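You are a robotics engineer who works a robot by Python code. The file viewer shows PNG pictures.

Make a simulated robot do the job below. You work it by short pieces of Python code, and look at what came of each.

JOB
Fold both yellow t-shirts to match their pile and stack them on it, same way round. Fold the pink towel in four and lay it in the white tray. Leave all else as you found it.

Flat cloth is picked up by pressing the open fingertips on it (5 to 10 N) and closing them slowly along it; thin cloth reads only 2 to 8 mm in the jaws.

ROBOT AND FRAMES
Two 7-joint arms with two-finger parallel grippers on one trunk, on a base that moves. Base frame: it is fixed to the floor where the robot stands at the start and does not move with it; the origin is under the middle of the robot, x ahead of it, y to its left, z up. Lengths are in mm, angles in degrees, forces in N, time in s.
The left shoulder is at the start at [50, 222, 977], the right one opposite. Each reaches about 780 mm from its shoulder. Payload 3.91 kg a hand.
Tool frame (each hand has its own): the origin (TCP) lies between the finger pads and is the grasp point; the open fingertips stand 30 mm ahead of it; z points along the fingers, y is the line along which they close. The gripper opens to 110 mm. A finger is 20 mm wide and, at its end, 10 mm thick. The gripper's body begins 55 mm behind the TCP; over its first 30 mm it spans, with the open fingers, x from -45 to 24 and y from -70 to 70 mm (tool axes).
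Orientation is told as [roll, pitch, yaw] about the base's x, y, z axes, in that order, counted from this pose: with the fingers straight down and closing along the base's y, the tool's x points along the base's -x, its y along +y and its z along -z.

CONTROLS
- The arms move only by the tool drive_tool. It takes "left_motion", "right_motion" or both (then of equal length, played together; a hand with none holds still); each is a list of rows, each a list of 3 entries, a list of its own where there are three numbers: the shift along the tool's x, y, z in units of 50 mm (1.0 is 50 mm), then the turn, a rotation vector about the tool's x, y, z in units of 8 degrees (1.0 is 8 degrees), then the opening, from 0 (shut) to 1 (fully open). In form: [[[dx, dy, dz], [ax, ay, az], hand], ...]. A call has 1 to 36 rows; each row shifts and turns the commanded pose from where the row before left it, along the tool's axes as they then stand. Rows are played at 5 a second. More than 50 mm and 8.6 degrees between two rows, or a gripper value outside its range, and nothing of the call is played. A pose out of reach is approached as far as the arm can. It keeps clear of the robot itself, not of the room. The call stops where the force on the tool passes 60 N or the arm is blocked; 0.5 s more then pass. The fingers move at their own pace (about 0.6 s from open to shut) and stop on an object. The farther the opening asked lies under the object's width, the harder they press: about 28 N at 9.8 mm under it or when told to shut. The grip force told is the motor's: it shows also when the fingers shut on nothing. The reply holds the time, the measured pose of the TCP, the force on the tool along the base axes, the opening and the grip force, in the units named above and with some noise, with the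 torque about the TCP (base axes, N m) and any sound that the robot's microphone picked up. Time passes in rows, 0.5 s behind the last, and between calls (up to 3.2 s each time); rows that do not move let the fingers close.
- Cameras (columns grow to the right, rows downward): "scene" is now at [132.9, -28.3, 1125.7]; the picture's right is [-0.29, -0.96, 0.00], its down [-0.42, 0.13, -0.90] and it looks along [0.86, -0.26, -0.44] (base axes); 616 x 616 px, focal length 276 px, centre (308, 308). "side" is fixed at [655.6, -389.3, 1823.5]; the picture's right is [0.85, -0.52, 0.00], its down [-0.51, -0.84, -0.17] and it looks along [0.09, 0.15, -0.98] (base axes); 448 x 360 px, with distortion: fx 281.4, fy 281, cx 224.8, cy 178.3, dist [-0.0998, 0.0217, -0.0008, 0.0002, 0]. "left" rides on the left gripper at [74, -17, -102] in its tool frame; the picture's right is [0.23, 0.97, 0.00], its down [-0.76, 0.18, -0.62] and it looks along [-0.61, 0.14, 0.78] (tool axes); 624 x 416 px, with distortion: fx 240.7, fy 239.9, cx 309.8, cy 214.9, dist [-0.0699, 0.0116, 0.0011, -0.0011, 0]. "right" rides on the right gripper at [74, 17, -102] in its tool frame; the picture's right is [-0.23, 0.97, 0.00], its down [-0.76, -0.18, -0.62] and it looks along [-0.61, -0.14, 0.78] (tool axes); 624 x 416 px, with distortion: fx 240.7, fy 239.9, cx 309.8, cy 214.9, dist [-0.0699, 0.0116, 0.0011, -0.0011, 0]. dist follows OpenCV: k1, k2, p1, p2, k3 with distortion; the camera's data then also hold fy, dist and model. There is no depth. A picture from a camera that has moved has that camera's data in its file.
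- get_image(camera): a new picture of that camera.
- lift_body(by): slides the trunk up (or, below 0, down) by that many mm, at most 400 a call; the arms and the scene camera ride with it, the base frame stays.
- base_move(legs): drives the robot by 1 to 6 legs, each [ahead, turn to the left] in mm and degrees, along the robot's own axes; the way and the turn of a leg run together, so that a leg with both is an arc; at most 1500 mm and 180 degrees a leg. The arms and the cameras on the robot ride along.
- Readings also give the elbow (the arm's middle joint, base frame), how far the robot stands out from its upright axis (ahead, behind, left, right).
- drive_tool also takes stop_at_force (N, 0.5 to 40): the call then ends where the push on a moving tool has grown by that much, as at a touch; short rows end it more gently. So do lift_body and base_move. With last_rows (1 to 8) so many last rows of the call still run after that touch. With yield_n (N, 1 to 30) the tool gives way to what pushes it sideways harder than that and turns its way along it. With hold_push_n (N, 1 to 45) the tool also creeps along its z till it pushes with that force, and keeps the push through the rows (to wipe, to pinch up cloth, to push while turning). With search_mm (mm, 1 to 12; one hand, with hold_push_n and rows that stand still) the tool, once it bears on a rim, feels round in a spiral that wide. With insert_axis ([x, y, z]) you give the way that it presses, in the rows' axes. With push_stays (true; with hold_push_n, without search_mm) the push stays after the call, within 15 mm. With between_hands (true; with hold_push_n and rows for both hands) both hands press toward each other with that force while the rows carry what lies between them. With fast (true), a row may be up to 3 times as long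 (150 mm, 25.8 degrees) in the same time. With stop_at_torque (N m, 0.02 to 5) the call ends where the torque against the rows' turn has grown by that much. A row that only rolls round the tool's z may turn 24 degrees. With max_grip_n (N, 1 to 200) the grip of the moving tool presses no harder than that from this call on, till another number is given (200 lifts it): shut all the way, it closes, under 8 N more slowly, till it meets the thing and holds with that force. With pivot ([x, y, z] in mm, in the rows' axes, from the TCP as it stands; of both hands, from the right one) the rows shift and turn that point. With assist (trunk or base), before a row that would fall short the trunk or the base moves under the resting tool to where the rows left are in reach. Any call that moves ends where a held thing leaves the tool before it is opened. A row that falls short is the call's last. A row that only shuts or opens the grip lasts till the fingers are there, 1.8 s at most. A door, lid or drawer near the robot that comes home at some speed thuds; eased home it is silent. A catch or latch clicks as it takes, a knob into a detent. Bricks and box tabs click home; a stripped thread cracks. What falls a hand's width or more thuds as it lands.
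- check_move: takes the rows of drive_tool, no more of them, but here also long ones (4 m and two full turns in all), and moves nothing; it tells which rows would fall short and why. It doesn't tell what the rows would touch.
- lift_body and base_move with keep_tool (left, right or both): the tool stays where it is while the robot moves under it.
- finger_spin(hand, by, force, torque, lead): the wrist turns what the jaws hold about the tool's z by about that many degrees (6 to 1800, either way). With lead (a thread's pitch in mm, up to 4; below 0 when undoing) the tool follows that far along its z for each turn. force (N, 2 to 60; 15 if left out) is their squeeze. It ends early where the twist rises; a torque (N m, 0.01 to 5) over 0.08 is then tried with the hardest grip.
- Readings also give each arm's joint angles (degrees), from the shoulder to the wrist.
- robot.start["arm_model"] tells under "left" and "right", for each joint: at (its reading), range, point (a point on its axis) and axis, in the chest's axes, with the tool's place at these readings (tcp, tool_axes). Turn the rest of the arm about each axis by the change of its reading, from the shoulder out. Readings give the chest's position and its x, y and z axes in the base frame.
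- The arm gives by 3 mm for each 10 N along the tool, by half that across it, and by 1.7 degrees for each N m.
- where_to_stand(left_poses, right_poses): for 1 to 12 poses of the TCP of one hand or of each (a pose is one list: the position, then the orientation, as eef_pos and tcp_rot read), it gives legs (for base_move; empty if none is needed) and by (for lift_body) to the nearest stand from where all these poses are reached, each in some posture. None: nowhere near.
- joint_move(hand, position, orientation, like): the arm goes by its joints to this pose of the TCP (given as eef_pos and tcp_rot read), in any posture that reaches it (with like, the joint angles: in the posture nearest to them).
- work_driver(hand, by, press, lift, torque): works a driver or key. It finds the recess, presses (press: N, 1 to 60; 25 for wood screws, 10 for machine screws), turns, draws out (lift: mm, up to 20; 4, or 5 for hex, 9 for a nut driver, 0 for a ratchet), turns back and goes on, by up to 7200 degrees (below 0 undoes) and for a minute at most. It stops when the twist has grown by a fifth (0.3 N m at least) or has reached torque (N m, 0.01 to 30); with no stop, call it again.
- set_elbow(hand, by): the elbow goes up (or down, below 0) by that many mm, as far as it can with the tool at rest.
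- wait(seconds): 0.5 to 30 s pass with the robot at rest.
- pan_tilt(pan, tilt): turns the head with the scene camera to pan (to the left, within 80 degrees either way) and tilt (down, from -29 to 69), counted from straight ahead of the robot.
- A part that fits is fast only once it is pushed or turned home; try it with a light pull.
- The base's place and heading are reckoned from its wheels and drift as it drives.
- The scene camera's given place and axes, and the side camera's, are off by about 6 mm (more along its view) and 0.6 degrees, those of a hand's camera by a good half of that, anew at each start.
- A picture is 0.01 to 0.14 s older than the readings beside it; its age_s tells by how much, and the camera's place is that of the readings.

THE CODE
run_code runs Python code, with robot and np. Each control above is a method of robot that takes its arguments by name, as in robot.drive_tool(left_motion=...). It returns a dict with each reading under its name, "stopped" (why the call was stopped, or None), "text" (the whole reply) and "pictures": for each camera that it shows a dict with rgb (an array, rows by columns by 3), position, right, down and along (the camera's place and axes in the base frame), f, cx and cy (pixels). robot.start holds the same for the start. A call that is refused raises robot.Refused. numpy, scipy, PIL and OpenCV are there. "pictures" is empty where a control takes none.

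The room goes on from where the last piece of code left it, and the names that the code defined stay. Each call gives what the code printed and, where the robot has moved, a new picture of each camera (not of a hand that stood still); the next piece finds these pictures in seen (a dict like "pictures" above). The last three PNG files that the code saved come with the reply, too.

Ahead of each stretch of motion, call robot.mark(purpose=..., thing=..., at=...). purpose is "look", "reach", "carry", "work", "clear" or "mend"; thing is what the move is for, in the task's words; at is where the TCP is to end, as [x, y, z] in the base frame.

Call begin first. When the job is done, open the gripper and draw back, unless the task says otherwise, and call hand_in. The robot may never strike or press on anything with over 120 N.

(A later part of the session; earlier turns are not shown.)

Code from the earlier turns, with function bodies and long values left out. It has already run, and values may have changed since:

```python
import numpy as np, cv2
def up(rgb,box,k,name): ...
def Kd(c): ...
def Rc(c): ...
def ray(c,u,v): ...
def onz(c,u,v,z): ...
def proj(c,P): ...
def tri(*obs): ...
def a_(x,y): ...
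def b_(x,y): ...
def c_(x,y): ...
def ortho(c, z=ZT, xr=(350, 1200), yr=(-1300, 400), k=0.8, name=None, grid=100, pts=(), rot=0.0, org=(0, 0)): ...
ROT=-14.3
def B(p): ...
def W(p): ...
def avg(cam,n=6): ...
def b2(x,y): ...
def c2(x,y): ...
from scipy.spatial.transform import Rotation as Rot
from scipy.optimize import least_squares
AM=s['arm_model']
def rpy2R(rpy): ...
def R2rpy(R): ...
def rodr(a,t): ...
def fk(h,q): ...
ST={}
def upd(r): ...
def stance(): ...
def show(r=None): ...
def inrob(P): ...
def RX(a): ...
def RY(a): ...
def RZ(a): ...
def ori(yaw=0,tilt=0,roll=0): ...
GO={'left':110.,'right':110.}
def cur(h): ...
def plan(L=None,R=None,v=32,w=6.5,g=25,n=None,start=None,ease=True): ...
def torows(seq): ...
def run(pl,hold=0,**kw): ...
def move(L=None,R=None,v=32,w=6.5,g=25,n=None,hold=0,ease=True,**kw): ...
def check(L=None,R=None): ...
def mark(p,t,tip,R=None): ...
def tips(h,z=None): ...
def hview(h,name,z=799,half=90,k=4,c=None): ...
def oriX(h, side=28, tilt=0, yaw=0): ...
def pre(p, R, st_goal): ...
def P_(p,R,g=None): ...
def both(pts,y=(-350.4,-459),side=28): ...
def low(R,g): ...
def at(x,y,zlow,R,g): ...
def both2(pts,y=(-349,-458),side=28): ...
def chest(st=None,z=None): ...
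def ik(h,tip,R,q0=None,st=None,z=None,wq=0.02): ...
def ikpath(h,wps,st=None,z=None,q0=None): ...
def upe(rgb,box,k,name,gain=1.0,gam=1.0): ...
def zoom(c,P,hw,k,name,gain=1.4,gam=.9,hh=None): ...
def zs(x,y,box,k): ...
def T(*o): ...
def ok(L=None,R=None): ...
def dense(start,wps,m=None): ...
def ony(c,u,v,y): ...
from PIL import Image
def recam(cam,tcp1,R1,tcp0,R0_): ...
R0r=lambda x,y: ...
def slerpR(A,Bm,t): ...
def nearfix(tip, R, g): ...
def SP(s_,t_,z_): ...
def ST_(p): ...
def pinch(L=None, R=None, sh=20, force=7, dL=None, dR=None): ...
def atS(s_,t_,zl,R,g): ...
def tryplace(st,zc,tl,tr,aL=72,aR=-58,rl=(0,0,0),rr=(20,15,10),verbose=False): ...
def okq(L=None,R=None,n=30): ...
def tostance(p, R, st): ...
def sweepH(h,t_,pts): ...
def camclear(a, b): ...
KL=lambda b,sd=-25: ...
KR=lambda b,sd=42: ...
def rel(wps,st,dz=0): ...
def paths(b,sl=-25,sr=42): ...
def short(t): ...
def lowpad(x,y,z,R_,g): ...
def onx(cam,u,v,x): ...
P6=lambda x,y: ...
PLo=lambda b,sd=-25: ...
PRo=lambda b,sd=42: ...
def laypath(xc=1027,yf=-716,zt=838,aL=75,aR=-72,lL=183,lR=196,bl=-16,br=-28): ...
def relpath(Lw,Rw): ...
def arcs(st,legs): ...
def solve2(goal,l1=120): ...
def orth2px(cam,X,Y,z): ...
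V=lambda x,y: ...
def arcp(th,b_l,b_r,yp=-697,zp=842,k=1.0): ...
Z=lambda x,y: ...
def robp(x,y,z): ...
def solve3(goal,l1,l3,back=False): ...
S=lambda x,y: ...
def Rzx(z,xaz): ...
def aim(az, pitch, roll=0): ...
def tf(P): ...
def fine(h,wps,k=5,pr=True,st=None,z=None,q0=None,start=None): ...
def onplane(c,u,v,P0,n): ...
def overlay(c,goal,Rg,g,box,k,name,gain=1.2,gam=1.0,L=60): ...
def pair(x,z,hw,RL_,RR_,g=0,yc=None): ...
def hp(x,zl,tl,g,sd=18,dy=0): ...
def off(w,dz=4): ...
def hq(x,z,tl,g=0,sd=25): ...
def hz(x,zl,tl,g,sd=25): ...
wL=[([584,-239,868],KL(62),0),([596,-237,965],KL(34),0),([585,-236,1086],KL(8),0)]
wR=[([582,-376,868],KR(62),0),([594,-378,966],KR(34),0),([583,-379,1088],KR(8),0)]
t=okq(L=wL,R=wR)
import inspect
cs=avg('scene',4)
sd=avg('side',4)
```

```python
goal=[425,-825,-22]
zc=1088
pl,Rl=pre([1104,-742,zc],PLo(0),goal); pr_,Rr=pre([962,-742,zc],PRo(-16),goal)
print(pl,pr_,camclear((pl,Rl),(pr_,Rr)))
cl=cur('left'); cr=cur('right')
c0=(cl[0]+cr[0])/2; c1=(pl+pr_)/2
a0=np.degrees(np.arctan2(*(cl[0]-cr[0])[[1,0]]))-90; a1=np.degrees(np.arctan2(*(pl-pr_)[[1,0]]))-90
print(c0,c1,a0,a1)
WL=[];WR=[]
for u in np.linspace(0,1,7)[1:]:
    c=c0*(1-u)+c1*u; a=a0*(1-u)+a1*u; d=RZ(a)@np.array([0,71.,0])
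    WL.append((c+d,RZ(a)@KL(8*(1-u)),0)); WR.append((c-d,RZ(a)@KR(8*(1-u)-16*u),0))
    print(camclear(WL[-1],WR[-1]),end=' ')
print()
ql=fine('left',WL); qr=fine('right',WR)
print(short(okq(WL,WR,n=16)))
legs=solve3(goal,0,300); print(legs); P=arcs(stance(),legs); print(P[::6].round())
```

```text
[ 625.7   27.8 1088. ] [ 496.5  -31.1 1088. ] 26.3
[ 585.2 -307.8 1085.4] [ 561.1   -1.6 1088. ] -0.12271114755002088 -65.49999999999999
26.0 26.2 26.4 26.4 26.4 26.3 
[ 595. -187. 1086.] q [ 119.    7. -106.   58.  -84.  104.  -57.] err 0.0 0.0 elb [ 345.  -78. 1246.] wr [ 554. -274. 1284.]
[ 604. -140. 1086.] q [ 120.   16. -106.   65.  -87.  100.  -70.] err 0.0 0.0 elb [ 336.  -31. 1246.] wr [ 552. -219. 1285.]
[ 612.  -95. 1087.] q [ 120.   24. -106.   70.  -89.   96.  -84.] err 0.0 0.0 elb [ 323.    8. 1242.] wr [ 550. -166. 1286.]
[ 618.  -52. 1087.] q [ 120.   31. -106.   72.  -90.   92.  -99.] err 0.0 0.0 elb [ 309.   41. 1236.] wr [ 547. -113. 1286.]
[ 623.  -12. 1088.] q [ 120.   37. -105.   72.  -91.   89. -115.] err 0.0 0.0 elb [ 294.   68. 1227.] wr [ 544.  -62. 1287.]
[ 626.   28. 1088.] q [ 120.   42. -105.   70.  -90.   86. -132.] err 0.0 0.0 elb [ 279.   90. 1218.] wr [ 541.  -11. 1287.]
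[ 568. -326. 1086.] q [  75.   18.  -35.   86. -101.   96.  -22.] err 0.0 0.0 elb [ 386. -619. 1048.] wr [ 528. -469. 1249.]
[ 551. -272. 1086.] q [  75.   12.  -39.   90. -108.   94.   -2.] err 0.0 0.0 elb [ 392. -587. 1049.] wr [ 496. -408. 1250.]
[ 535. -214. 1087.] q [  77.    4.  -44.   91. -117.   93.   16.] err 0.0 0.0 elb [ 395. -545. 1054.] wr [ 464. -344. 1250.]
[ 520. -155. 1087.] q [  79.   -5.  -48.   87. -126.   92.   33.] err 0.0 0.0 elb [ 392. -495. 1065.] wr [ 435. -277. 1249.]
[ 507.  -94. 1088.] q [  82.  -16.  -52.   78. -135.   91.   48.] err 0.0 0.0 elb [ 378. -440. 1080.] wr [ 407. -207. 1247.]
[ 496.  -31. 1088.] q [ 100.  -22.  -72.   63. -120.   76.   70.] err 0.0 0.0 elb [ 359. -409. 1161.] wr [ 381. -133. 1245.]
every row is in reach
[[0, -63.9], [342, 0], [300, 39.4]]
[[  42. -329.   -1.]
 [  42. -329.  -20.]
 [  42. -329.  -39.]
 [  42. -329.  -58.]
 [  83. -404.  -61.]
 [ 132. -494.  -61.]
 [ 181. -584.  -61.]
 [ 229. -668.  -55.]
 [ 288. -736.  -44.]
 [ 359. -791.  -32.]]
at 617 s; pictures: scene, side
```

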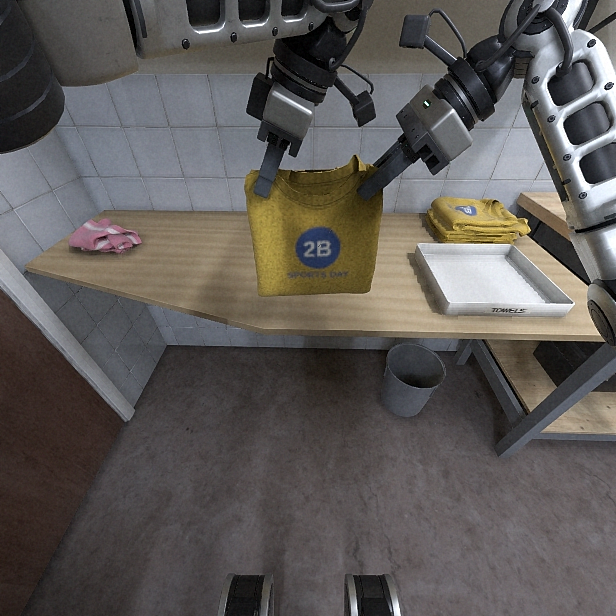

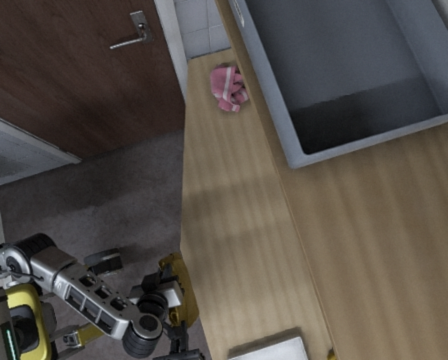

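```python
WL=[(w[0]+[0,0,-3*(i+1)/6],w[1],0) for i,w in enumerate(WL)]; WR=[(w[0]+[0,0,-3*(i+1)/6],w[1],0) for i,w in enumerate(WR)]
mark('carry','yellow t-shirt',[1104,-742,1085],PLo(0))
r=move(L=WL,R=WR,n=18)
print(ST['left_joint angles'],ST['right_joint angles'])
if not r['stopped']:
    r=robot.base_move(legs=legs); upd(r); show(); print(r['stopped'],stance(),cur('left')[0],cur('right')[0])
```

```text
t 621.3 stop None stance [  42.2 -329.3    2.5] chest z 1106.9
  left p [ 613.2   23.1 1112.7] rpyB [  0.1 -25.2  24.5] F [ 0.8 -0.1 -0.2] gap 8.2 gf 9.5 elb [ 276.3   90.  1220. ] q [ 120.   42. -106.   71.  -90.   85. -132.]
  right p [ 480.3  -45.7 1108.3] rpyB [ -21.1   40.1 -169.2] F [-3.3 -3.9  0. ] gap 8.0 gf 27.7 elb [ 360.6 -402.4 1139. ] q [  95.  -24.  -66.   64. -128.   80.   68.]
  tip left [ 624.8   28.4 1085.6] err [-0.9  0.6  0.6] ang 0.2 rows 18
  tip right [ 496.   -31.7 1086.9] err [-0.5 -0.7  1.9] ang 0.2 rows 18
["left joints allow a turn about the tool's z of: [40.0, -300.0]", "right joints allow a turn about the tool's z of: [100.0, -240.0]", 'stops so far: 1']
[120.5, 42.5, -106.4, 71.2, -89.5, 84.9, -131.8] [95.1, -23.6, -65.9, 63.7, -127.7, 80.2, 67.7]
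t 628.4 stop None stance [ 432.6 -811.8  -21.1] chest z 1108.0
  left p [1095.7 -718.2 1112.2] rpyB [ -0.1 -25.2   0.6] F [ 1.9  0.1 -1.1] gap 8.0 gf 8.8 elb [ 815.9 -520.6 1220. ] q [ 120.   43. -106.   71.  -90.   85. -132.]
  right p [ 946.4 -727.  1108.2] rpyB [-21.4  39.9 166.7] F [-0.5 -0.1 -0.2] gap 8.0 gf 27.8 elb [  692.  -1006.3  1142. ] q [  96.  -23.  -67.   64. -126.   80.   68.]
None [ 432.6 -811.8  -21.1] [1108.5 -718.1 1085.1] [ 966.3 -720.4 1086.8]
at 628 s; pictures: scene, right, left, side
```

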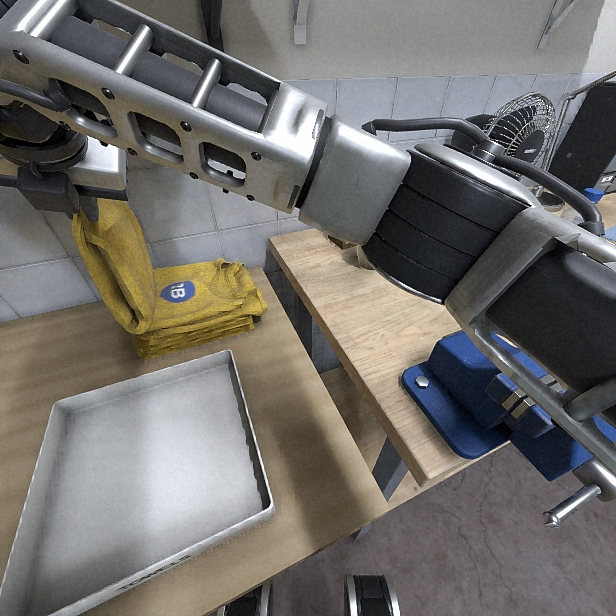

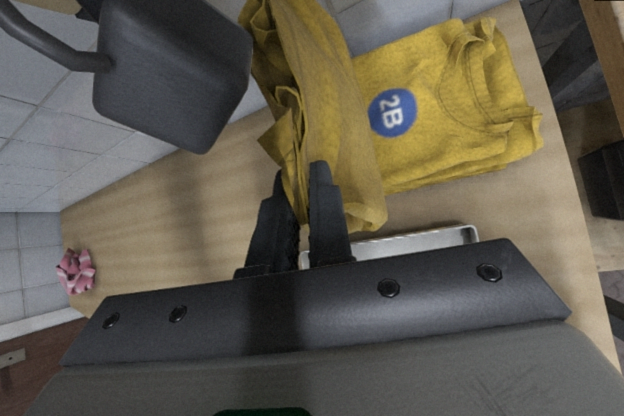

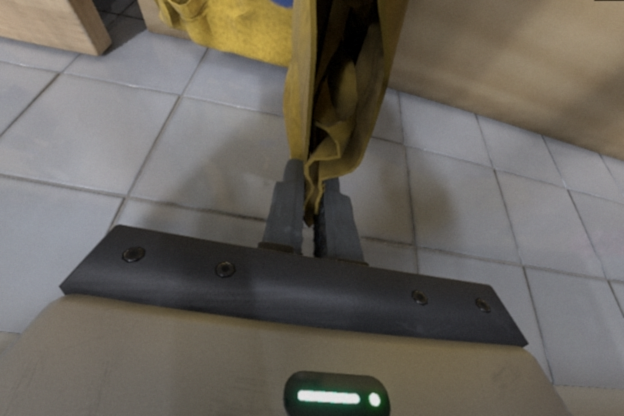

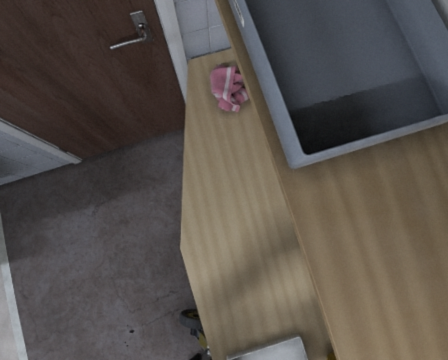

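```python
cs=avg('scene',6); cr_=avg('right',6); cl_=avg('left',6)
ortho(cs,z=800,xr=(500,1250),yr=(-1100,-500),k=1.3,name='a.png',rot=ROT,grid=50)
ortho(cr_,z=865,xr=(850,1250),yr=(-1050,-600),k=2.2,name='b.png',rot=ROT,grid=50)
upe(cs['rgb'],(60,180,300,380),5,'c.png',1.0,1.0)
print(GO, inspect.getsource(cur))
```

```text
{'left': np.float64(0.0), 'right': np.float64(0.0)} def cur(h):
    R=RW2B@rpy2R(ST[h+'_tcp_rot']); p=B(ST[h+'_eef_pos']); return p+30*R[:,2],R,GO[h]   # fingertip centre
at 630 s; pictures: a.png, b.png, c.png
```

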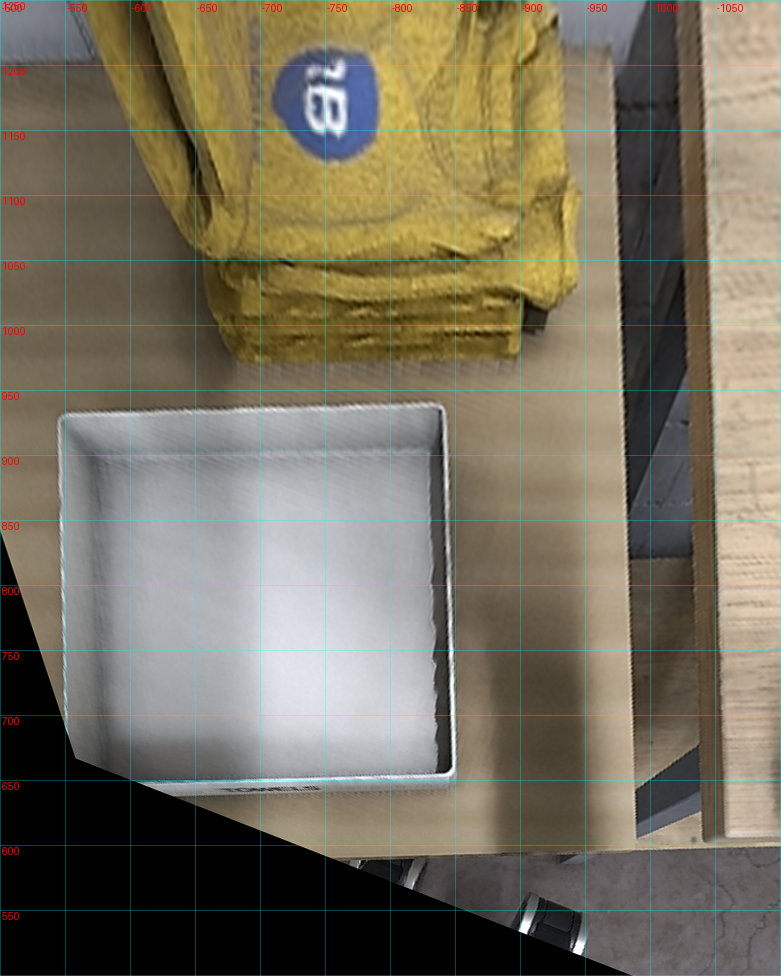

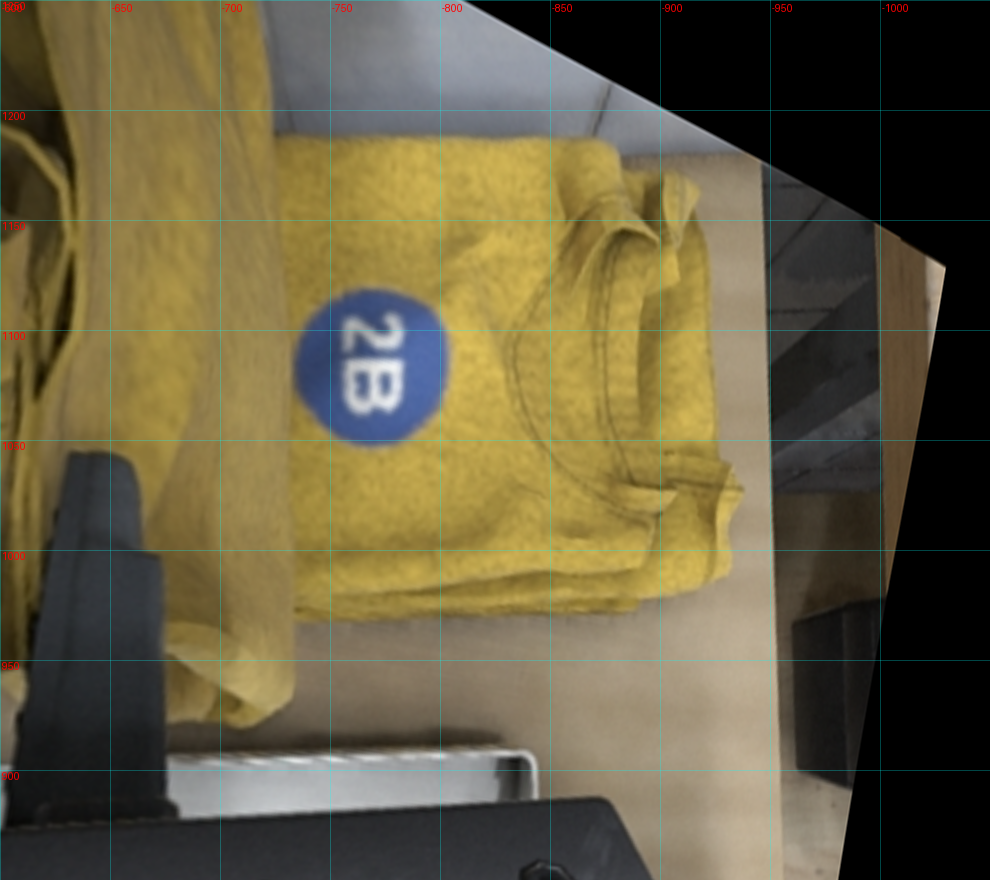

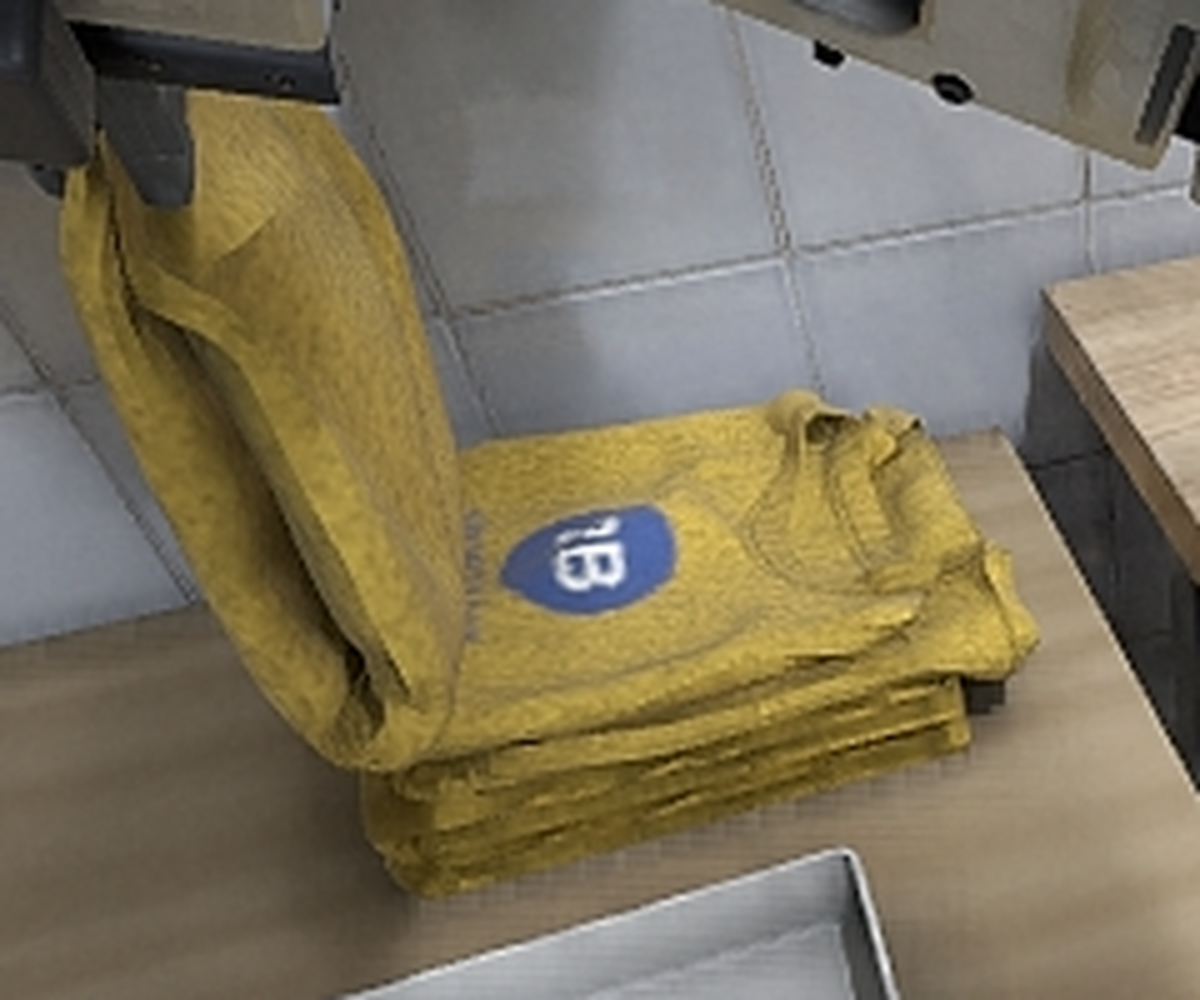

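```python
print('near fold corner',T((cs,134,333),(cr_,372,228)))
XL,XR=1153,1011
def arc2(th,bl,br,yp=-681,zp=878,rr=172):
    a=np.radians(th)
    return ([XL,yp-rr*np.sin(a)-8*np.cos(a),zp+rr*np.cos(a)],PLo(bl),0),([XR-1,yp-rr*np.sin(a)-10*np.cos(a),zp+rr*np.cos(a)+1],PRo(br),0)
seq=[((np.array([XL,-689,1075.]),PLo(0),0),(np.array([XR-1,-691,1076.]),PRo(-16),0))]+[arc2(*a) for a in ((0,0,-16),(20,-16,-26),(40,-33,-40),(60,-50,-54),(75,-62,-64),(83,-67,-68))]
print([camclear(a,b) for a,b in seq])
WL=[a for a,b in seq]; WR=[b for a,b in seq]
fine('left',WL); fine('right',WR)
print(short(okq(WL,WR,n=24)))
```

```text
[ 924.  -716.7  912.5] [array([ 3.8, -0.9]), array([-3.8,  1.5])]
near fold corner [ 924.  -716.7  912.5]
[np.float64(26.7), np.float64(26.7), np.float64(26.7), np.float64(26.6), np.float64(26.6), np.float64(26.6), np.float64(26.6)]
[1153. -689. 1075.] q [ 117.   40. -106.   58.  -89.   82. -143.] err 0.0 0.0 elb [ 825. -534. 1210.] wr [1060. -689. 1274.]
[1153. -689. 1050.] q [ 115.   42. -107.   61.  -90.   79. -141.] err 0.0 0.0 elb [ 826. -527. 1200.] wr [1060. -689. 1249.]
[1153. -747. 1040.] q [ 112.   25. -112.   51.  -95.   86. -139.] err 0.0 0.0 elb [ 841. -616. 1206.] wr [1060. -802. 1231.]
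[1153. -798. 1010.] q [ 103.    3. -118.   26. -100.   90. -147.] err 0.0 0.0 elb [ 831. -731. 1166.] wr [1060. -906. 1177.]
[1153. -834.  964.] q [  91.  -12. -125.    8. -109.   89. -153.] err 14.6 5.4 elb [ 800. -798. 1100.] wr [1034. -968. 1093.]
[1153. -849.  923.] q [  84.  -15. -131.    8. -114.   88. -152.] err 28.0 10.3 elb [ 789. -808. 1066.] wr [1012. -987. 1025.]
[1153. -853.  899.] q [  81.  -15. -135.    8. -115.   87. -151.] err 34.2 12.5 elb [ 784. -809. 1049.] wr [1002. -990.  992.]
[1010. -691. 1076.] q [ 109.  -22.  -90.   58. -104.   55.   73.] err 21.0 6.3 elb [  682. -1007.  1197.] wr [ 846. -770. 1220.]
[1010. -691. 1051.] q [ 105.  -22.  -90.   59. -108.   55.   75.] err 20.0 6.0 elb [  688. -1009.  1179.] wr [ 847. -769. 1197.]
[1010. -749. 1041.] q [ 102.  -14.  -90.   64. -107.   53.   77.] err 0.0 0.0 elb [  691. -1052.  1169.] wr [ 863. -821. 1188.]
[1010. -799. 1011.] q [  94.    1.  -89.   77. -112.   41.   83.] err 0.0 0.0 elb [  682. -1129.  1127.] wr [ 863. -904. 1136.]
[1010. -835.  965.] q [  82.   10.  -89.   81. -114.   26.   82.] err 0.0 0.0 elb [  661. -1174.  1069.] wr [ 863. -967. 1061.]
[1010. -850.  924.] q [  76.   13.  -91.   79. -104.   12.   73.] err 0.0 0.0 elb [  648. -1185.  1034.] wr [ 863. -997.  995.]
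[1010. -853.  900.] q [ 69.  13. -88.  76. -87.   9.  52.] err 0.0 0.0 elb [  639. -1182.  1005.] wr [  863. -1004.   961.]
left hand would fall short: row 16, 17, 18, 19, 20, 21, 22, 23, 24 (row 16: the arm is stretched; short by 12.0 mm and 3.0 degrees; no clear posture reaches the last pose | right hand would fall short: row 2, 3 (row 2: joint 2 at its end (1 is at the shoulder); short by 17.0 mm and 0.0 degrees
at 630 s; pictures: scene, side
```

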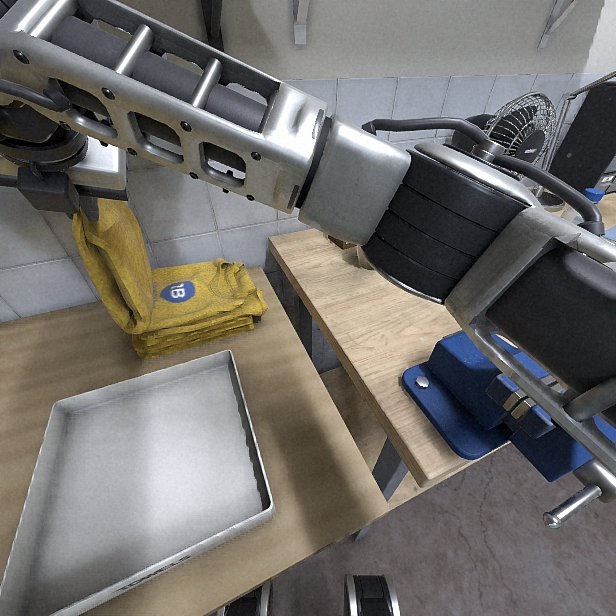

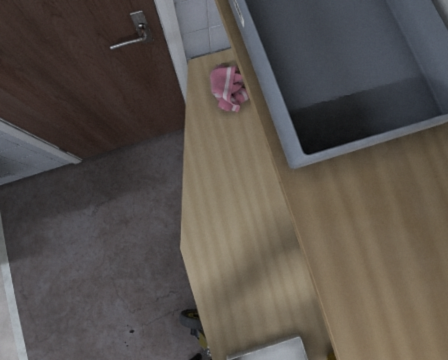

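```python
XL,XR=1160,1018
for l,t in ((0,0),(12,-4),(12,-8),(12,-12),(12,-16)):
    st=arcs(stance(),[(l,t)])[-1]
    o=[]
    for br in (-16,-25,-35,-45):
        a,b=arc2(0,0,br); q,e,an,pts=ik('right',b[0],b[1],np.array([90,-20,-60,64,-126,80,68.]),st); o.append((br,round(e,1),int(q[1])))
    o2=[]
    for bl in (-20,-30,-40,-50,-60):
        a,b=arc2(83,bl,-50); q,e,an,pts=ik('left',a[0],a[1],np.array([100,3,-118,26,-100,90,-147.]),st); o2.append((bl,round(e,1),int(q[3])))
    print(st.round(1),o,o2)
for bl,br in ((0,-16),(0,-30),(-10,-35),(-15,-40),(-30,-50),(-40,-55),(-45,-65)):
    print(bl,br,camclear(*arc2(0,bl,br)))
print({k:v for k,v in ST.items() if 'stand' in k or 'out' in k})
```

```text
[ 432.6 -811.8  -21.1] [(-16, np.float64(22.3), -21), (-25, np.float64(11.8), -21), (-35, np.float64(0.2), -21), (-45, np.float64(0.0), -21)] [(-20, np.float64(1.1), 7), (-30, np.float64(9.0), 7), (-40, np.float64(16.9), 7), (-50, np.float64(24.5), 7), (-60, np.float64(31.8), 7)]
[ 443.7 -816.5  -25.1] [(-16, np.float64(34.5), -21), (-25, np.float64(24.2), -21), (-35, np.float64(12.6), -21), (-45, np.float64(1.0), -21)] [(-20, np.float64(0.0), 41), (-30, np.float64(0.0), 26), (-40, np.float64(4.3), 7), (-50, np.float64(12.1), 7), (-60, np.float64(19.5), 7)]
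[ 443.5 -816.9  -29.1] [(-16, np.float64(49.3), -21), (-25, np.float64(39.5), -21), (-35, np.float64(28.7), -21), (-45, np.float64(18.1), -21)] [(-20, np.float64(0.0), 50), (-30, np.float64(0.0), 40), (-40, np.float64(0.0), 24), (-50, np.float64(4.9), 7), (-60, np.float64(12.4), 7)]
[ 443.3 -817.3  -33.1] [(-16, np.float64(65.3), -21), (-25, np.float64(56.1), -21), (-35, np.float64(46.1), -21), (-45, np.float64(36.5), -21)] [(-20, np.float64(0.0), 58), (-30, np.float64(0.0), 50), (-40, np.float64(0.0), 39), (-50, np.float64(0.0), 22), (-60, np.float64(5.4), 7)]
[ 443.1 -817.6  -37.1] [(-16, np.float64(82.2), -21), (-25, np.float64(73.7), -21), (-35, np.float64(64.6), -21), (-45, np.float64(56.0), -21)] [(-20, np.float64(0.0), 64), (-30, np.float64(0.0), 57), (-40, np.float64(0.0), 48), (-50, np.float64(0.0), 37), (-60, np.float64(0.0), 20)]
0 -16 26.7
0 -30 25.2
-10 -35 25.8
-15 -40 25.8
-30 -50 26.2
-40 -55 26.5
-45 -65 26.2
{'stands out': [610.0, 290.0, 480.0, 290.0], "left joints allow a turn about the tool's z of": [40.0, -300.0], "right joints allow a turn about the tool's z of": [100.0, -240.0], 'left hand out of reach, approached as far as the arm can': 'row 7 (row 7: joint 4 at its end (1 is at the shoulder); short by 5.0 mm and 2.0 degrees)'}
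at 630 s; pictures: none, as the robot has not moved
```

```python
XL,XR=1160,1018
A1=[((np.array([XL-6,-694,1076.]),PLo(-4),0),(np.array([XR-7,-696,1077.]),PRo(-32),0))]+[arc2(*a) for a in ((0,-8,-38),(18,-16,-42),(36,-25,-47))]
A2=[arc2(*a) for a in ((55,-40,-54),(72,-50,-60),(83,-55,-63))]
print([float(camclear(a,b)) for a,b in A1+A2])
ql=fine('left',[a for a,b in A1]); qr=fine('right',[b for a,b in A1])
print(short(okq([a for a,b in A1],[b for a,b in A1],n=14)))
st2=arcs(stance(),[(10,-15)])[-1]; print(st2)
fine('left',[A1[-1][0]]+[a for a,b in A2],st=st2,q0=ql,start=A1[-1][0][:2]); fine('right',[A1[-1][1]]+[b for a,b in A2],st=st2,q0=qr,start=A1[-1][1][:2])
print('vise', [B(onz(cs,u,v,900)).round() for u,v in ((402,380),(470,458),(432,482))], [B(onz(cs,u,v,1010)).round() for u,v in ((447,337),(505,400),(530,380))])
```

```text
[25.4, 25.2, 25.7, 26.1, 26.8, 27.0, 27.1]
[1154. -694. 1076.] q [ 117.   37. -108.   56.  -90.   83. -143.] err 0.0 0.0 elb [ 828. -549. 1214.] wr [1061. -708. 1275.]
[1160. -689. 1050.] q [ 115.   37. -110.   56.  -93.   82. -143.] err 0.0 0.0 elb [ 833. -554. 1206.] wr [1067. -717. 1247.]
[1160. -742. 1042.] q [ 112.   24. -112.   48.  -95.   85. -141.] err 0.0 0.0 elb [ 842. -619. 1205.] wr [1067. -797. 1233.]
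[1160. -789. 1017.] q [ 106.   10. -115.   33.  -98.   88. -144.] err 0.0 0.0 elb [ 839. -697. 1181.] wr [1067. -873. 1198.]
[1011. -696. 1077.] q [ 106.  -22.  -88.   54. -101.   50.   77.] err 0.2 0.0 elb [  686. -1009.  1184.] wr [ 864. -783. 1215.]
[1017. -691. 1051.] q [ 102.  -20.  -90.   56. -104.   43.   82.] err 0.0 0.0 elb [  692. -1018.  1162.] wr [ 870. -792. 1180.]
[1017. -744. 1043.] q [  99.   -9.  -90.   68. -107.   39.   84.] err 0.0 0.0 elb [  691. -1080.  1153.] wr [ 870. -853. 1164.]
[1017. -790. 1018.] q [  94.    1.  -91.   75. -109.   33.   85.] err 0.0 0.0 elb [  682. -1129.  1128.] wr [ 870. -910. 1130.]
every row is in reach
[ 441.4 -816.6  -36.1]
[1160. -789. 1017.] q [ 117.   42. -120.   68. -102.   93. -129.] err 0.0 0.0 elb [ 894. -642. 1205.] wr [1067. -873. 1198.]
[1160. -826.  977.] q [ 107.   27. -124.   55. -104.   96. -130.] err 0.0 0.0 elb [ 896. -727. 1178.] wr [1067. -955. 1129.]
[1160. -847.  931.] q [  97.   15. -128.   39. -106.   97. -135.] err 0.0 0.0 elb [ 885. -787. 1130.] wr [ 1067. -1000.  1059.]
[1160. -853.  899.] q [  88.    8. -130.   24. -108.   96. -140.] err 0.0 0.0 elb [ 867. -821. 1086.] wr [ 1067. -1016.  1013.]
[1017. -790. 1018.] q [ 90. -20. -85.  58. -97.  35.  63.] err 0.0 0.0 elb [  643. -1087.  1111.] wr [ 870. -910. 1130.]
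[1017. -828.  978.] q [ 81. -13. -85.  61. -93.  29.  55.] err 0.0 0.0 elb [  630. -1121.  1066.] wr [ 870. -960. 1074.]
[1017. -848.  932.] q [ 71. -11. -81.  59. -87.  25.  41.] err 0.0 0.0 elb [  616. -1127.  1017.] wr [ 870. -989. 1014.]
[1017. -853.  900.] q [ 64. -11. -77.  56. -82.  26.  29.] err 0.0 0.0 elb [  607. -1118.   986.] wr [ 870. -999.  974.]
vise [array([  706., -1058.,   900.]), array([  594., -1068.,   900.]), array([  590., -1013.,   900.])] [array([  682., -1068.,  1010.]), array([  605., -1063.,  1010.]), array([  611., -1102.,  1010.])]
at 630 s; pictures: scene, side
```

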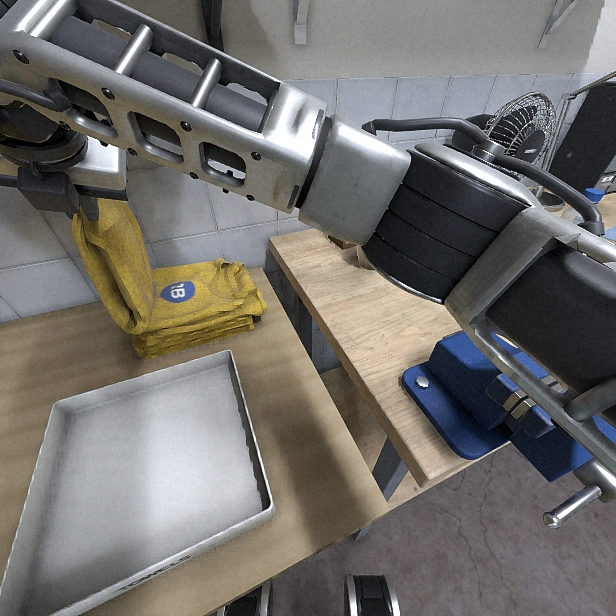

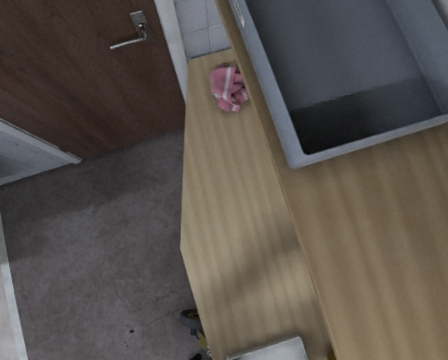

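```python
def ikz(h,tip,R,ez,q0,st=None,z=None):
    o,Rc_=chest(st,z); pt=Rc_.T@(np.array(tip,float)-30*R[:,2]-o); Rt=Rc_.T@R; rg=np.array(AM[h]['range'])
    def f(q):
        p,Rr,pts=fk(h,q); e=(pts@Rc_.T+o)[3]; return np.r_[p-pt,3*Rot.from_matrix(Rt.T@Rr).as_rotvec(degrees=True),0.1*(e[2]-ez)]
    r=least_squares(f,np.clip(q0,rg[:,0]+2,rg[:,1]-2),bounds=(rg[:,0]+1,rg[:,1]-1)); e=f(r.x)
    return r.x,np.linalg.norm(e[:3]),(fk(h,r.x)[2]@Rc_.T+o)[3]
for t in (-8,-11,-15):
    st2=arcs(stance(),[(10,t)])[-1]; print(st2)
    for nm,w_ in (('mid',A1[-1][1]),('end',A2[-1][1])):
        for ez in (1100,1140,1180,1220):
            q,e,el=ikz('right',w_[0],w_[1],ez,np.array([100,-10,-100,60,-90,30,60.]),st2); print('  ',nm,ez,q.round(),round(e,1),el.round())
```

```text
[ 441.7 -816.   -29.1]
   mid 1100 [  88.  -10.  -83.   68. -108.   38.   74.] 0.0 [  665. -1111.  1100.]
   mid 1140 [ 97. -10. -94.  68. -98.  29.  77.] 0.0 [  664. -1112.  1140.]
   mid 1180 [ 106.  -12. -106.   68.  -86.   20.   78.] 0.0 [  659. -1101.  1180.]
   mid 1220 [ 115.  -16. -120.   68.  -57.   10.   65.] 0.0 [  651. -1075.  1220.]
   end 1100 [  90.   -4. -120.   67.   63.    9.  -71.] 0.0 [  655. -1144.  1100.]
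   end 1140 [  99.  -11. -136.   67.   90.   20.  -81.] 0.0 [  663. -1113.  1140.]
   end 1180 [ 104.  -17. -146.   67.  100.   28.  -80.] 0.2 [  666. -1086.  1160.]
   end 1220 [ 104.  -17. -146.   67.  -80.  -28.  100.] 0.7 [  666. -1086.  1161.]
[ 441.5 -816.3  -32.1]
   mid 1100 [  88.  -15.  -82.   64. -105.   37.   69.] 0.0 [  656. -1101.  1100.]
   mid 1140 [ 97. -14. -95.  64. -93.  28.  72.] 0.0 [  654. -1101.  1140.]
   mid 1180 [ 106.  -16. -107.   64.  -76.   19.   69.] 0.0 [  649. -1089.  1180.]
   mid 1220 [ 116.  -21. -122.   64.  -33.   10.   43.] 0.0 [  641. -1061.  1220.]
   end 1100 [  90.   -9. -121.   62.   54.   11.  -60.] 0.0 [  647. -1132.  1100.]
   end 1140 [ 100.  -17. -139.   62.   87.   23.  -74.] 0.0 [  655. -1097.  1140.]
   end 1180 [ 103.  -20. -146.   62.   95.   28.  -74.] 0.3 [  657. -1079.  1152.]
   end 1220 [ 103.  -20. -146.   63.   95.   27.  -74.] 0.8 [  657. -1079.  1153.]
[ 441.4 -816.6  -36.1]
   mid 1100 [  88.  -21.  -82.   58. -100.   37.   63.] 0.0 [  643. -1086.  1100.]
   mid 1140 [ 97. -20. -95.  58. -85.  28.  63.] 0.0 [  641. -1086.  1140.]
   mid 1180 [ 106.  -22. -107.   58.  -64.   19.   58.] 0.1 [  637. -1074.  1176.]
   mid 1220 [ 107.  -22. -109.   58.  -62.   18.   57.] 1.3 [  636. -1074.  1181.]
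   end 1100 [  91.  -16. -124.   56.   48.   15.  -51.] 0.0 [  636. -1112.  1100.]
   end 1140 [  98.  -22. -139.   56.   78.   24.  -64.] 0.2 [  642. -1085.  1130.]
   end 1180 [  98.  -22. -139.   56.   78.   24.  -65.] 0.8 [  642. -1085.  1131.]
   end 1220 [  98.  -22. -140.   57.   79.   24.  -65.] 1.4 [  642. -1085.  1133.]
at 630 s; pictures: none, as the robot has not moved
```

```python
st2=arcs(stance(),[(10,-11)])[-1]
A1=[((np.array([XL-6,-694,1076.]),PLo(-4),0),(np.array([XR-7,-696,1077.]),PRo(-32),0))]+[arc2(*a) for a in ((0,-8,-36),(18,-16,-36),(36,-25,-36))]
for brs in ((-36,-36,-36),(-40,-43,-45),(-44,-50,-52)):
    A2=[arc2(*a) for a in zip((55,72,83),(-36,-42,-45),brs)]
    print([float(camclear(a,b)) for a,b in A1+A2])
    q=np.array([100,-10,-100,60,-90,30,60.])
    for (a,b),ez in zip([A1[-1]]+A2,(1200,1170,1135,1110)):
        q,e,el=ikz('right',b[0],b[1],ez,q,st2); print('  ',ez,q.round(),round(e,1),el.round())
fine('left',[A1[-1][0]]+[a for a,b in A2],st=st2,q0=ql,start=A1[-1][0][:2])
print(short(okq([a for a,b in A1],[b for a,b in A1],n=14)))
```

```text
[25.4, 25.4, 26.3, 26.7, 26.2, 24.6, 25.0]
   1200 [ 111.  -21. -109.   61.  -75.   26.   68.] 0.0 [  648. -1064.  1200.]
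   1170 [ 104.  -14. -109.   65.  -86.   25.   69.] 0.0 [  649. -1100.  1170.]
   1135 [  97.  -12. -109.   66.  -94.   23.   70.] 0.0 [  650. -1117.  1135.]
   1110 [  92.  -11. -109.   65.  -99.   22.   71.] 0.0 [  651. -1120.  1110.]
[25.4, 25.4, 26.3, 26.7, 26.6, 26.4, 26.4]
   1200 [ 111.  -21. -109.   61.  -75.   26.   68.] 0.0 [  648. -1064.  1200.]
   1170 [ 104.  -13. -110.   66.  -82.   20.   69.] 0.0 [  648. -1105.  1170.]
   1135 [  97.  -10. -112.   66.  -85.   15.   67.] 0.0 [  648. -1124.  1135.]
   1110 [  92.  -10. -113.   65.  -85.   12.   64.] 0.0 [  648. -1128.  1110.]
[25.4, 25.4, 26.3, 26.7, 26.8, 26.9, 27.0]
   1200 [ 111.  -21. -109.   61.  -75.   26.   68.] 0.0 [  648. -1064.  1200.]
   1170 [ 104.  -13. -112.   66.  -76.   16.   66.] 0.0 [  647. -1109.  1170.]
   1135 [  97.  -10. -115.   66.  -62.    8.   50.] 0.0 [  647. -1128.  1135.]
   1110 [  92.   -9. -117.   64.  -38.    5.   24.] 0.0 [  647. -1130.  1110.]
[1160. -789. 1017.] q [ 114.   35. -119.   62. -100.   91. -131.] err 0.0 0.0 elb [ 884. -650. 1205.] wr [1067. -873. 1198.]
[1160. -826.  977.] q [ 106.   21. -122.   50. -102.   93. -132.] err 0.0 0.0 elb [ 884. -723. 1175.] wr [1067. -944. 1138.]
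[1160. -847.  931.] q [  97.   12. -125.   37. -104.   93. -135.] err 0.0 0.0 elb [ 875. -772. 1134.] wr [1067. -980. 1079.]
[1160. -853.  899.] q [  91.    6. -126.   26. -105.   91. -137.] err 0.0 0.0 elb [ 863. -798. 1100.] wr [1067. -994. 1040.]
every row is in reach
at 630 s; pictures: scene, side
```

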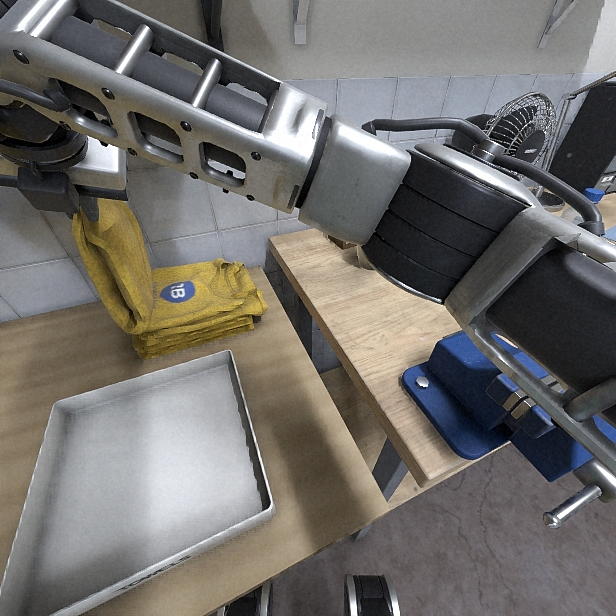

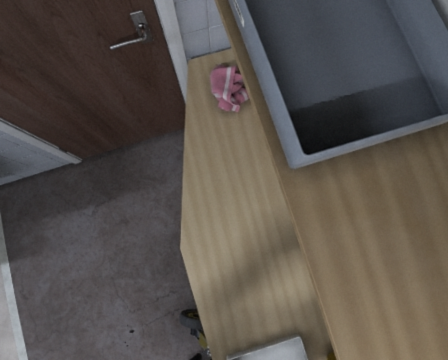

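```python
mark('carry','yellow t-shirt',A1[1][0][0],A1[1][0][1])
r=move(L=[a for a,b in A1[:2]],R=[b for a,b in A1[:2]],n=9)
cs=avg('scene',4); cr_=avg('right',4)
upe(cs['rgb'],(40,160,300,380),4,'c.png',1.0,1.0)
ortho(cr_,z=868,xr=(850,1250),yr=(-1000,-550),k=2.2,name='b.png',rot=ROT,grid=50)
```

```text
t 632.5 stop None stance [ 433.1 -812.   -21.1] chest z 1107.6
  left p [1146.6 -692.1 1077.6] rpyB [  8.8 -24.7  -3.8] F [ 0.2 -0.7  0.7] gap 8.0 gf 8.7 elb [ 832.3 -552.6 1205. ] q [ 114.   37. -109.   56.  -93.   82. -143.]
  right p [ 996.6 -703.3 1070.1] rpyB [-44.   33.  152.2] F [-2.3 -0.3 -1.3] gap 8.0 gf 27.8 elb [  692.7 -1009.2  1138. ] q [  96.  -22.  -80.   54. -114.   51.   77.]
  tip left [1159.2 -688.4 1050.7] err [-0.8  0.6  0.7] ang 0.1 rows 9
  tip right [1016.7 -690.4 1052. ] err [-0.3  0.6  1. ] ang 0.4 rows 9
["left joints allow a turn about the tool's z of: [20.0, -310.0]", "right joints allow a turn about the tool's z of: [100.0, -250.0]", 'stops so far: 1']
at 633 s; pictures: scene, right, left, side, c.png, b.png
```

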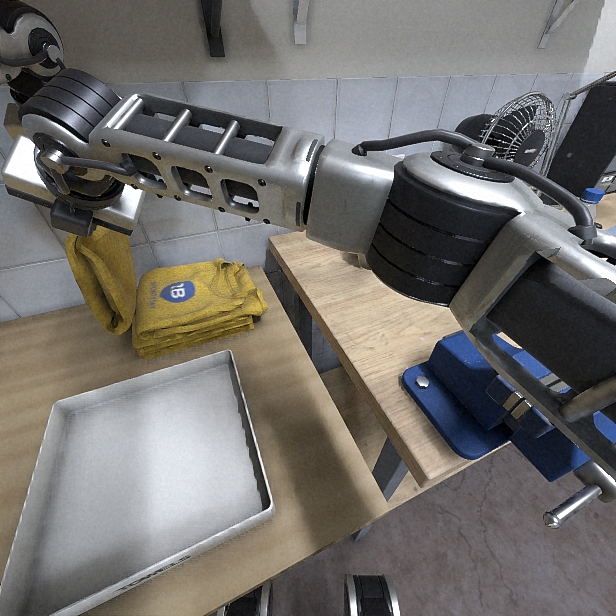

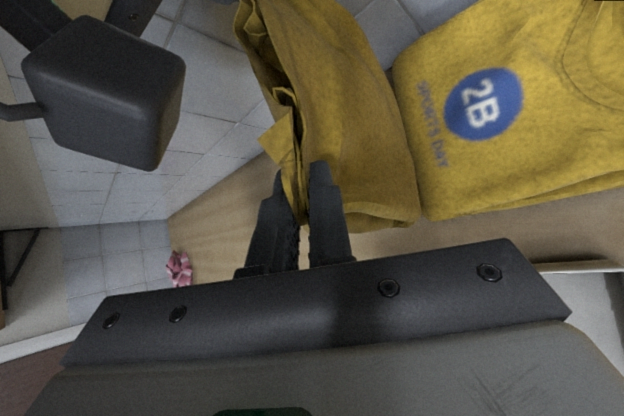

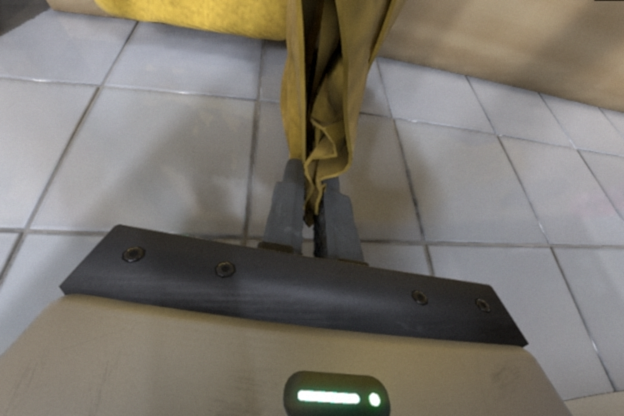

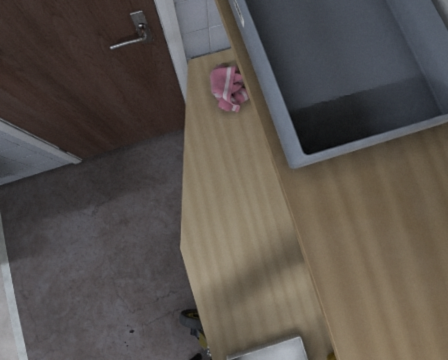

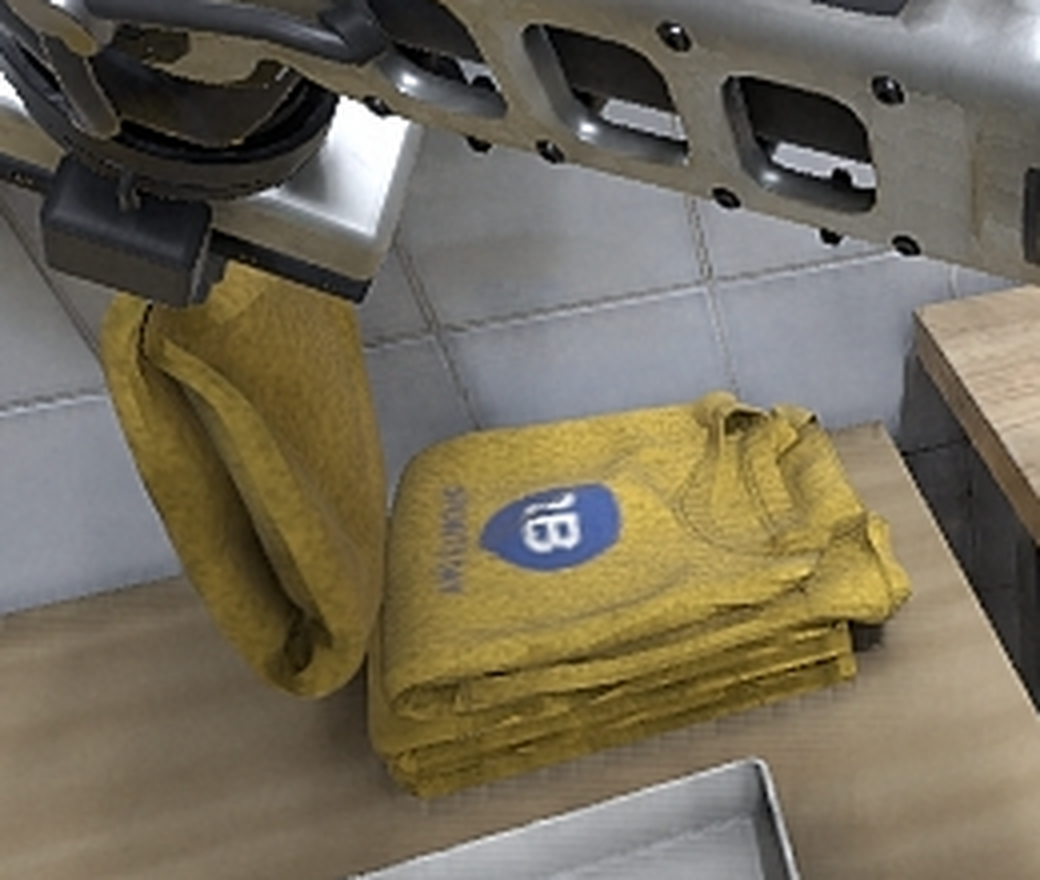

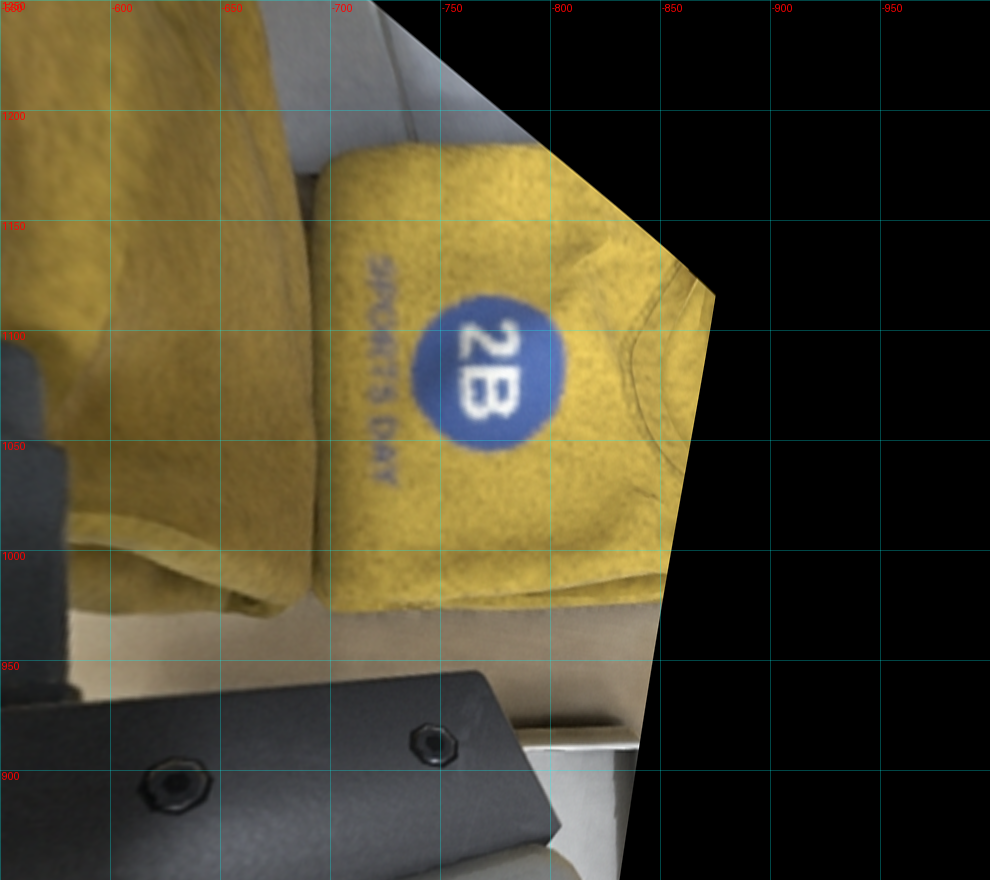

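```python
XL,XR=1161,1019
def pw(y,z,bl,br,g=0): return ([XL,y,z],PLo(bl),g),([XR-1,y-1,z+1],PRo(br),g)
A1=[pw(-694,1037,-8,-36),pw(-742,1026,-16,-36),pw(-787,1004,-25,-36)]
print(short(okq([a for a,b in A1],[b for a,b in A1],n=10)))
mark('carry','yellow t-shirt',[XL,-855,897],PLo(-45))
r=move(L=[a for a,b in A1],R=[b for a,b in A1],n=9)
cs=avg('scene',4); cr_=avg('right',4)
upe(cs['rgb'],(40,160,300,380),4,'c.png',1.0,1.0)
```

```text
every row is in reach
t 635.2 stop None stance [ 433.1 -812.   -21.1] chest z 1107.6
  left p [1148.3 -798.9 1028.4] rpyB [ 27.4 -22.7 -10.9] F [1.7 1.9 1.1] gap 8.0 gf 8.5 elb [ 839.7 -695.1 1173. ] q [ 104.   10. -115.   33.  -99.   87. -143.]
  right p [ 997.9 -801.4 1022.2] rpyB [-44.6  32.7 152.3] F [-1.7 -0.7 -0.1] gap 8.0 gf 27.1 elb [  687.6 -1106.4  1103. ] q [  89.   -4.  -82.   72. -116.   48.   76.]
  tip left [1161.  -787.3 1003.8] err [ 0.  -0.3 -0.2] ang 0.4 rows 9
  tip right [1017.9 -788.1 1004.2] err [-0.1 -0.1 -0.8] ang 0.4 rows 9
["left joints allow a turn about the tool's z of: [30.0, -310.0]", "right joints allow a turn about the tool's z of: [120.0, -30.0]", 'stops so far: 1']
at 636 s; pictures: scene, right, left, side, c.png
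```

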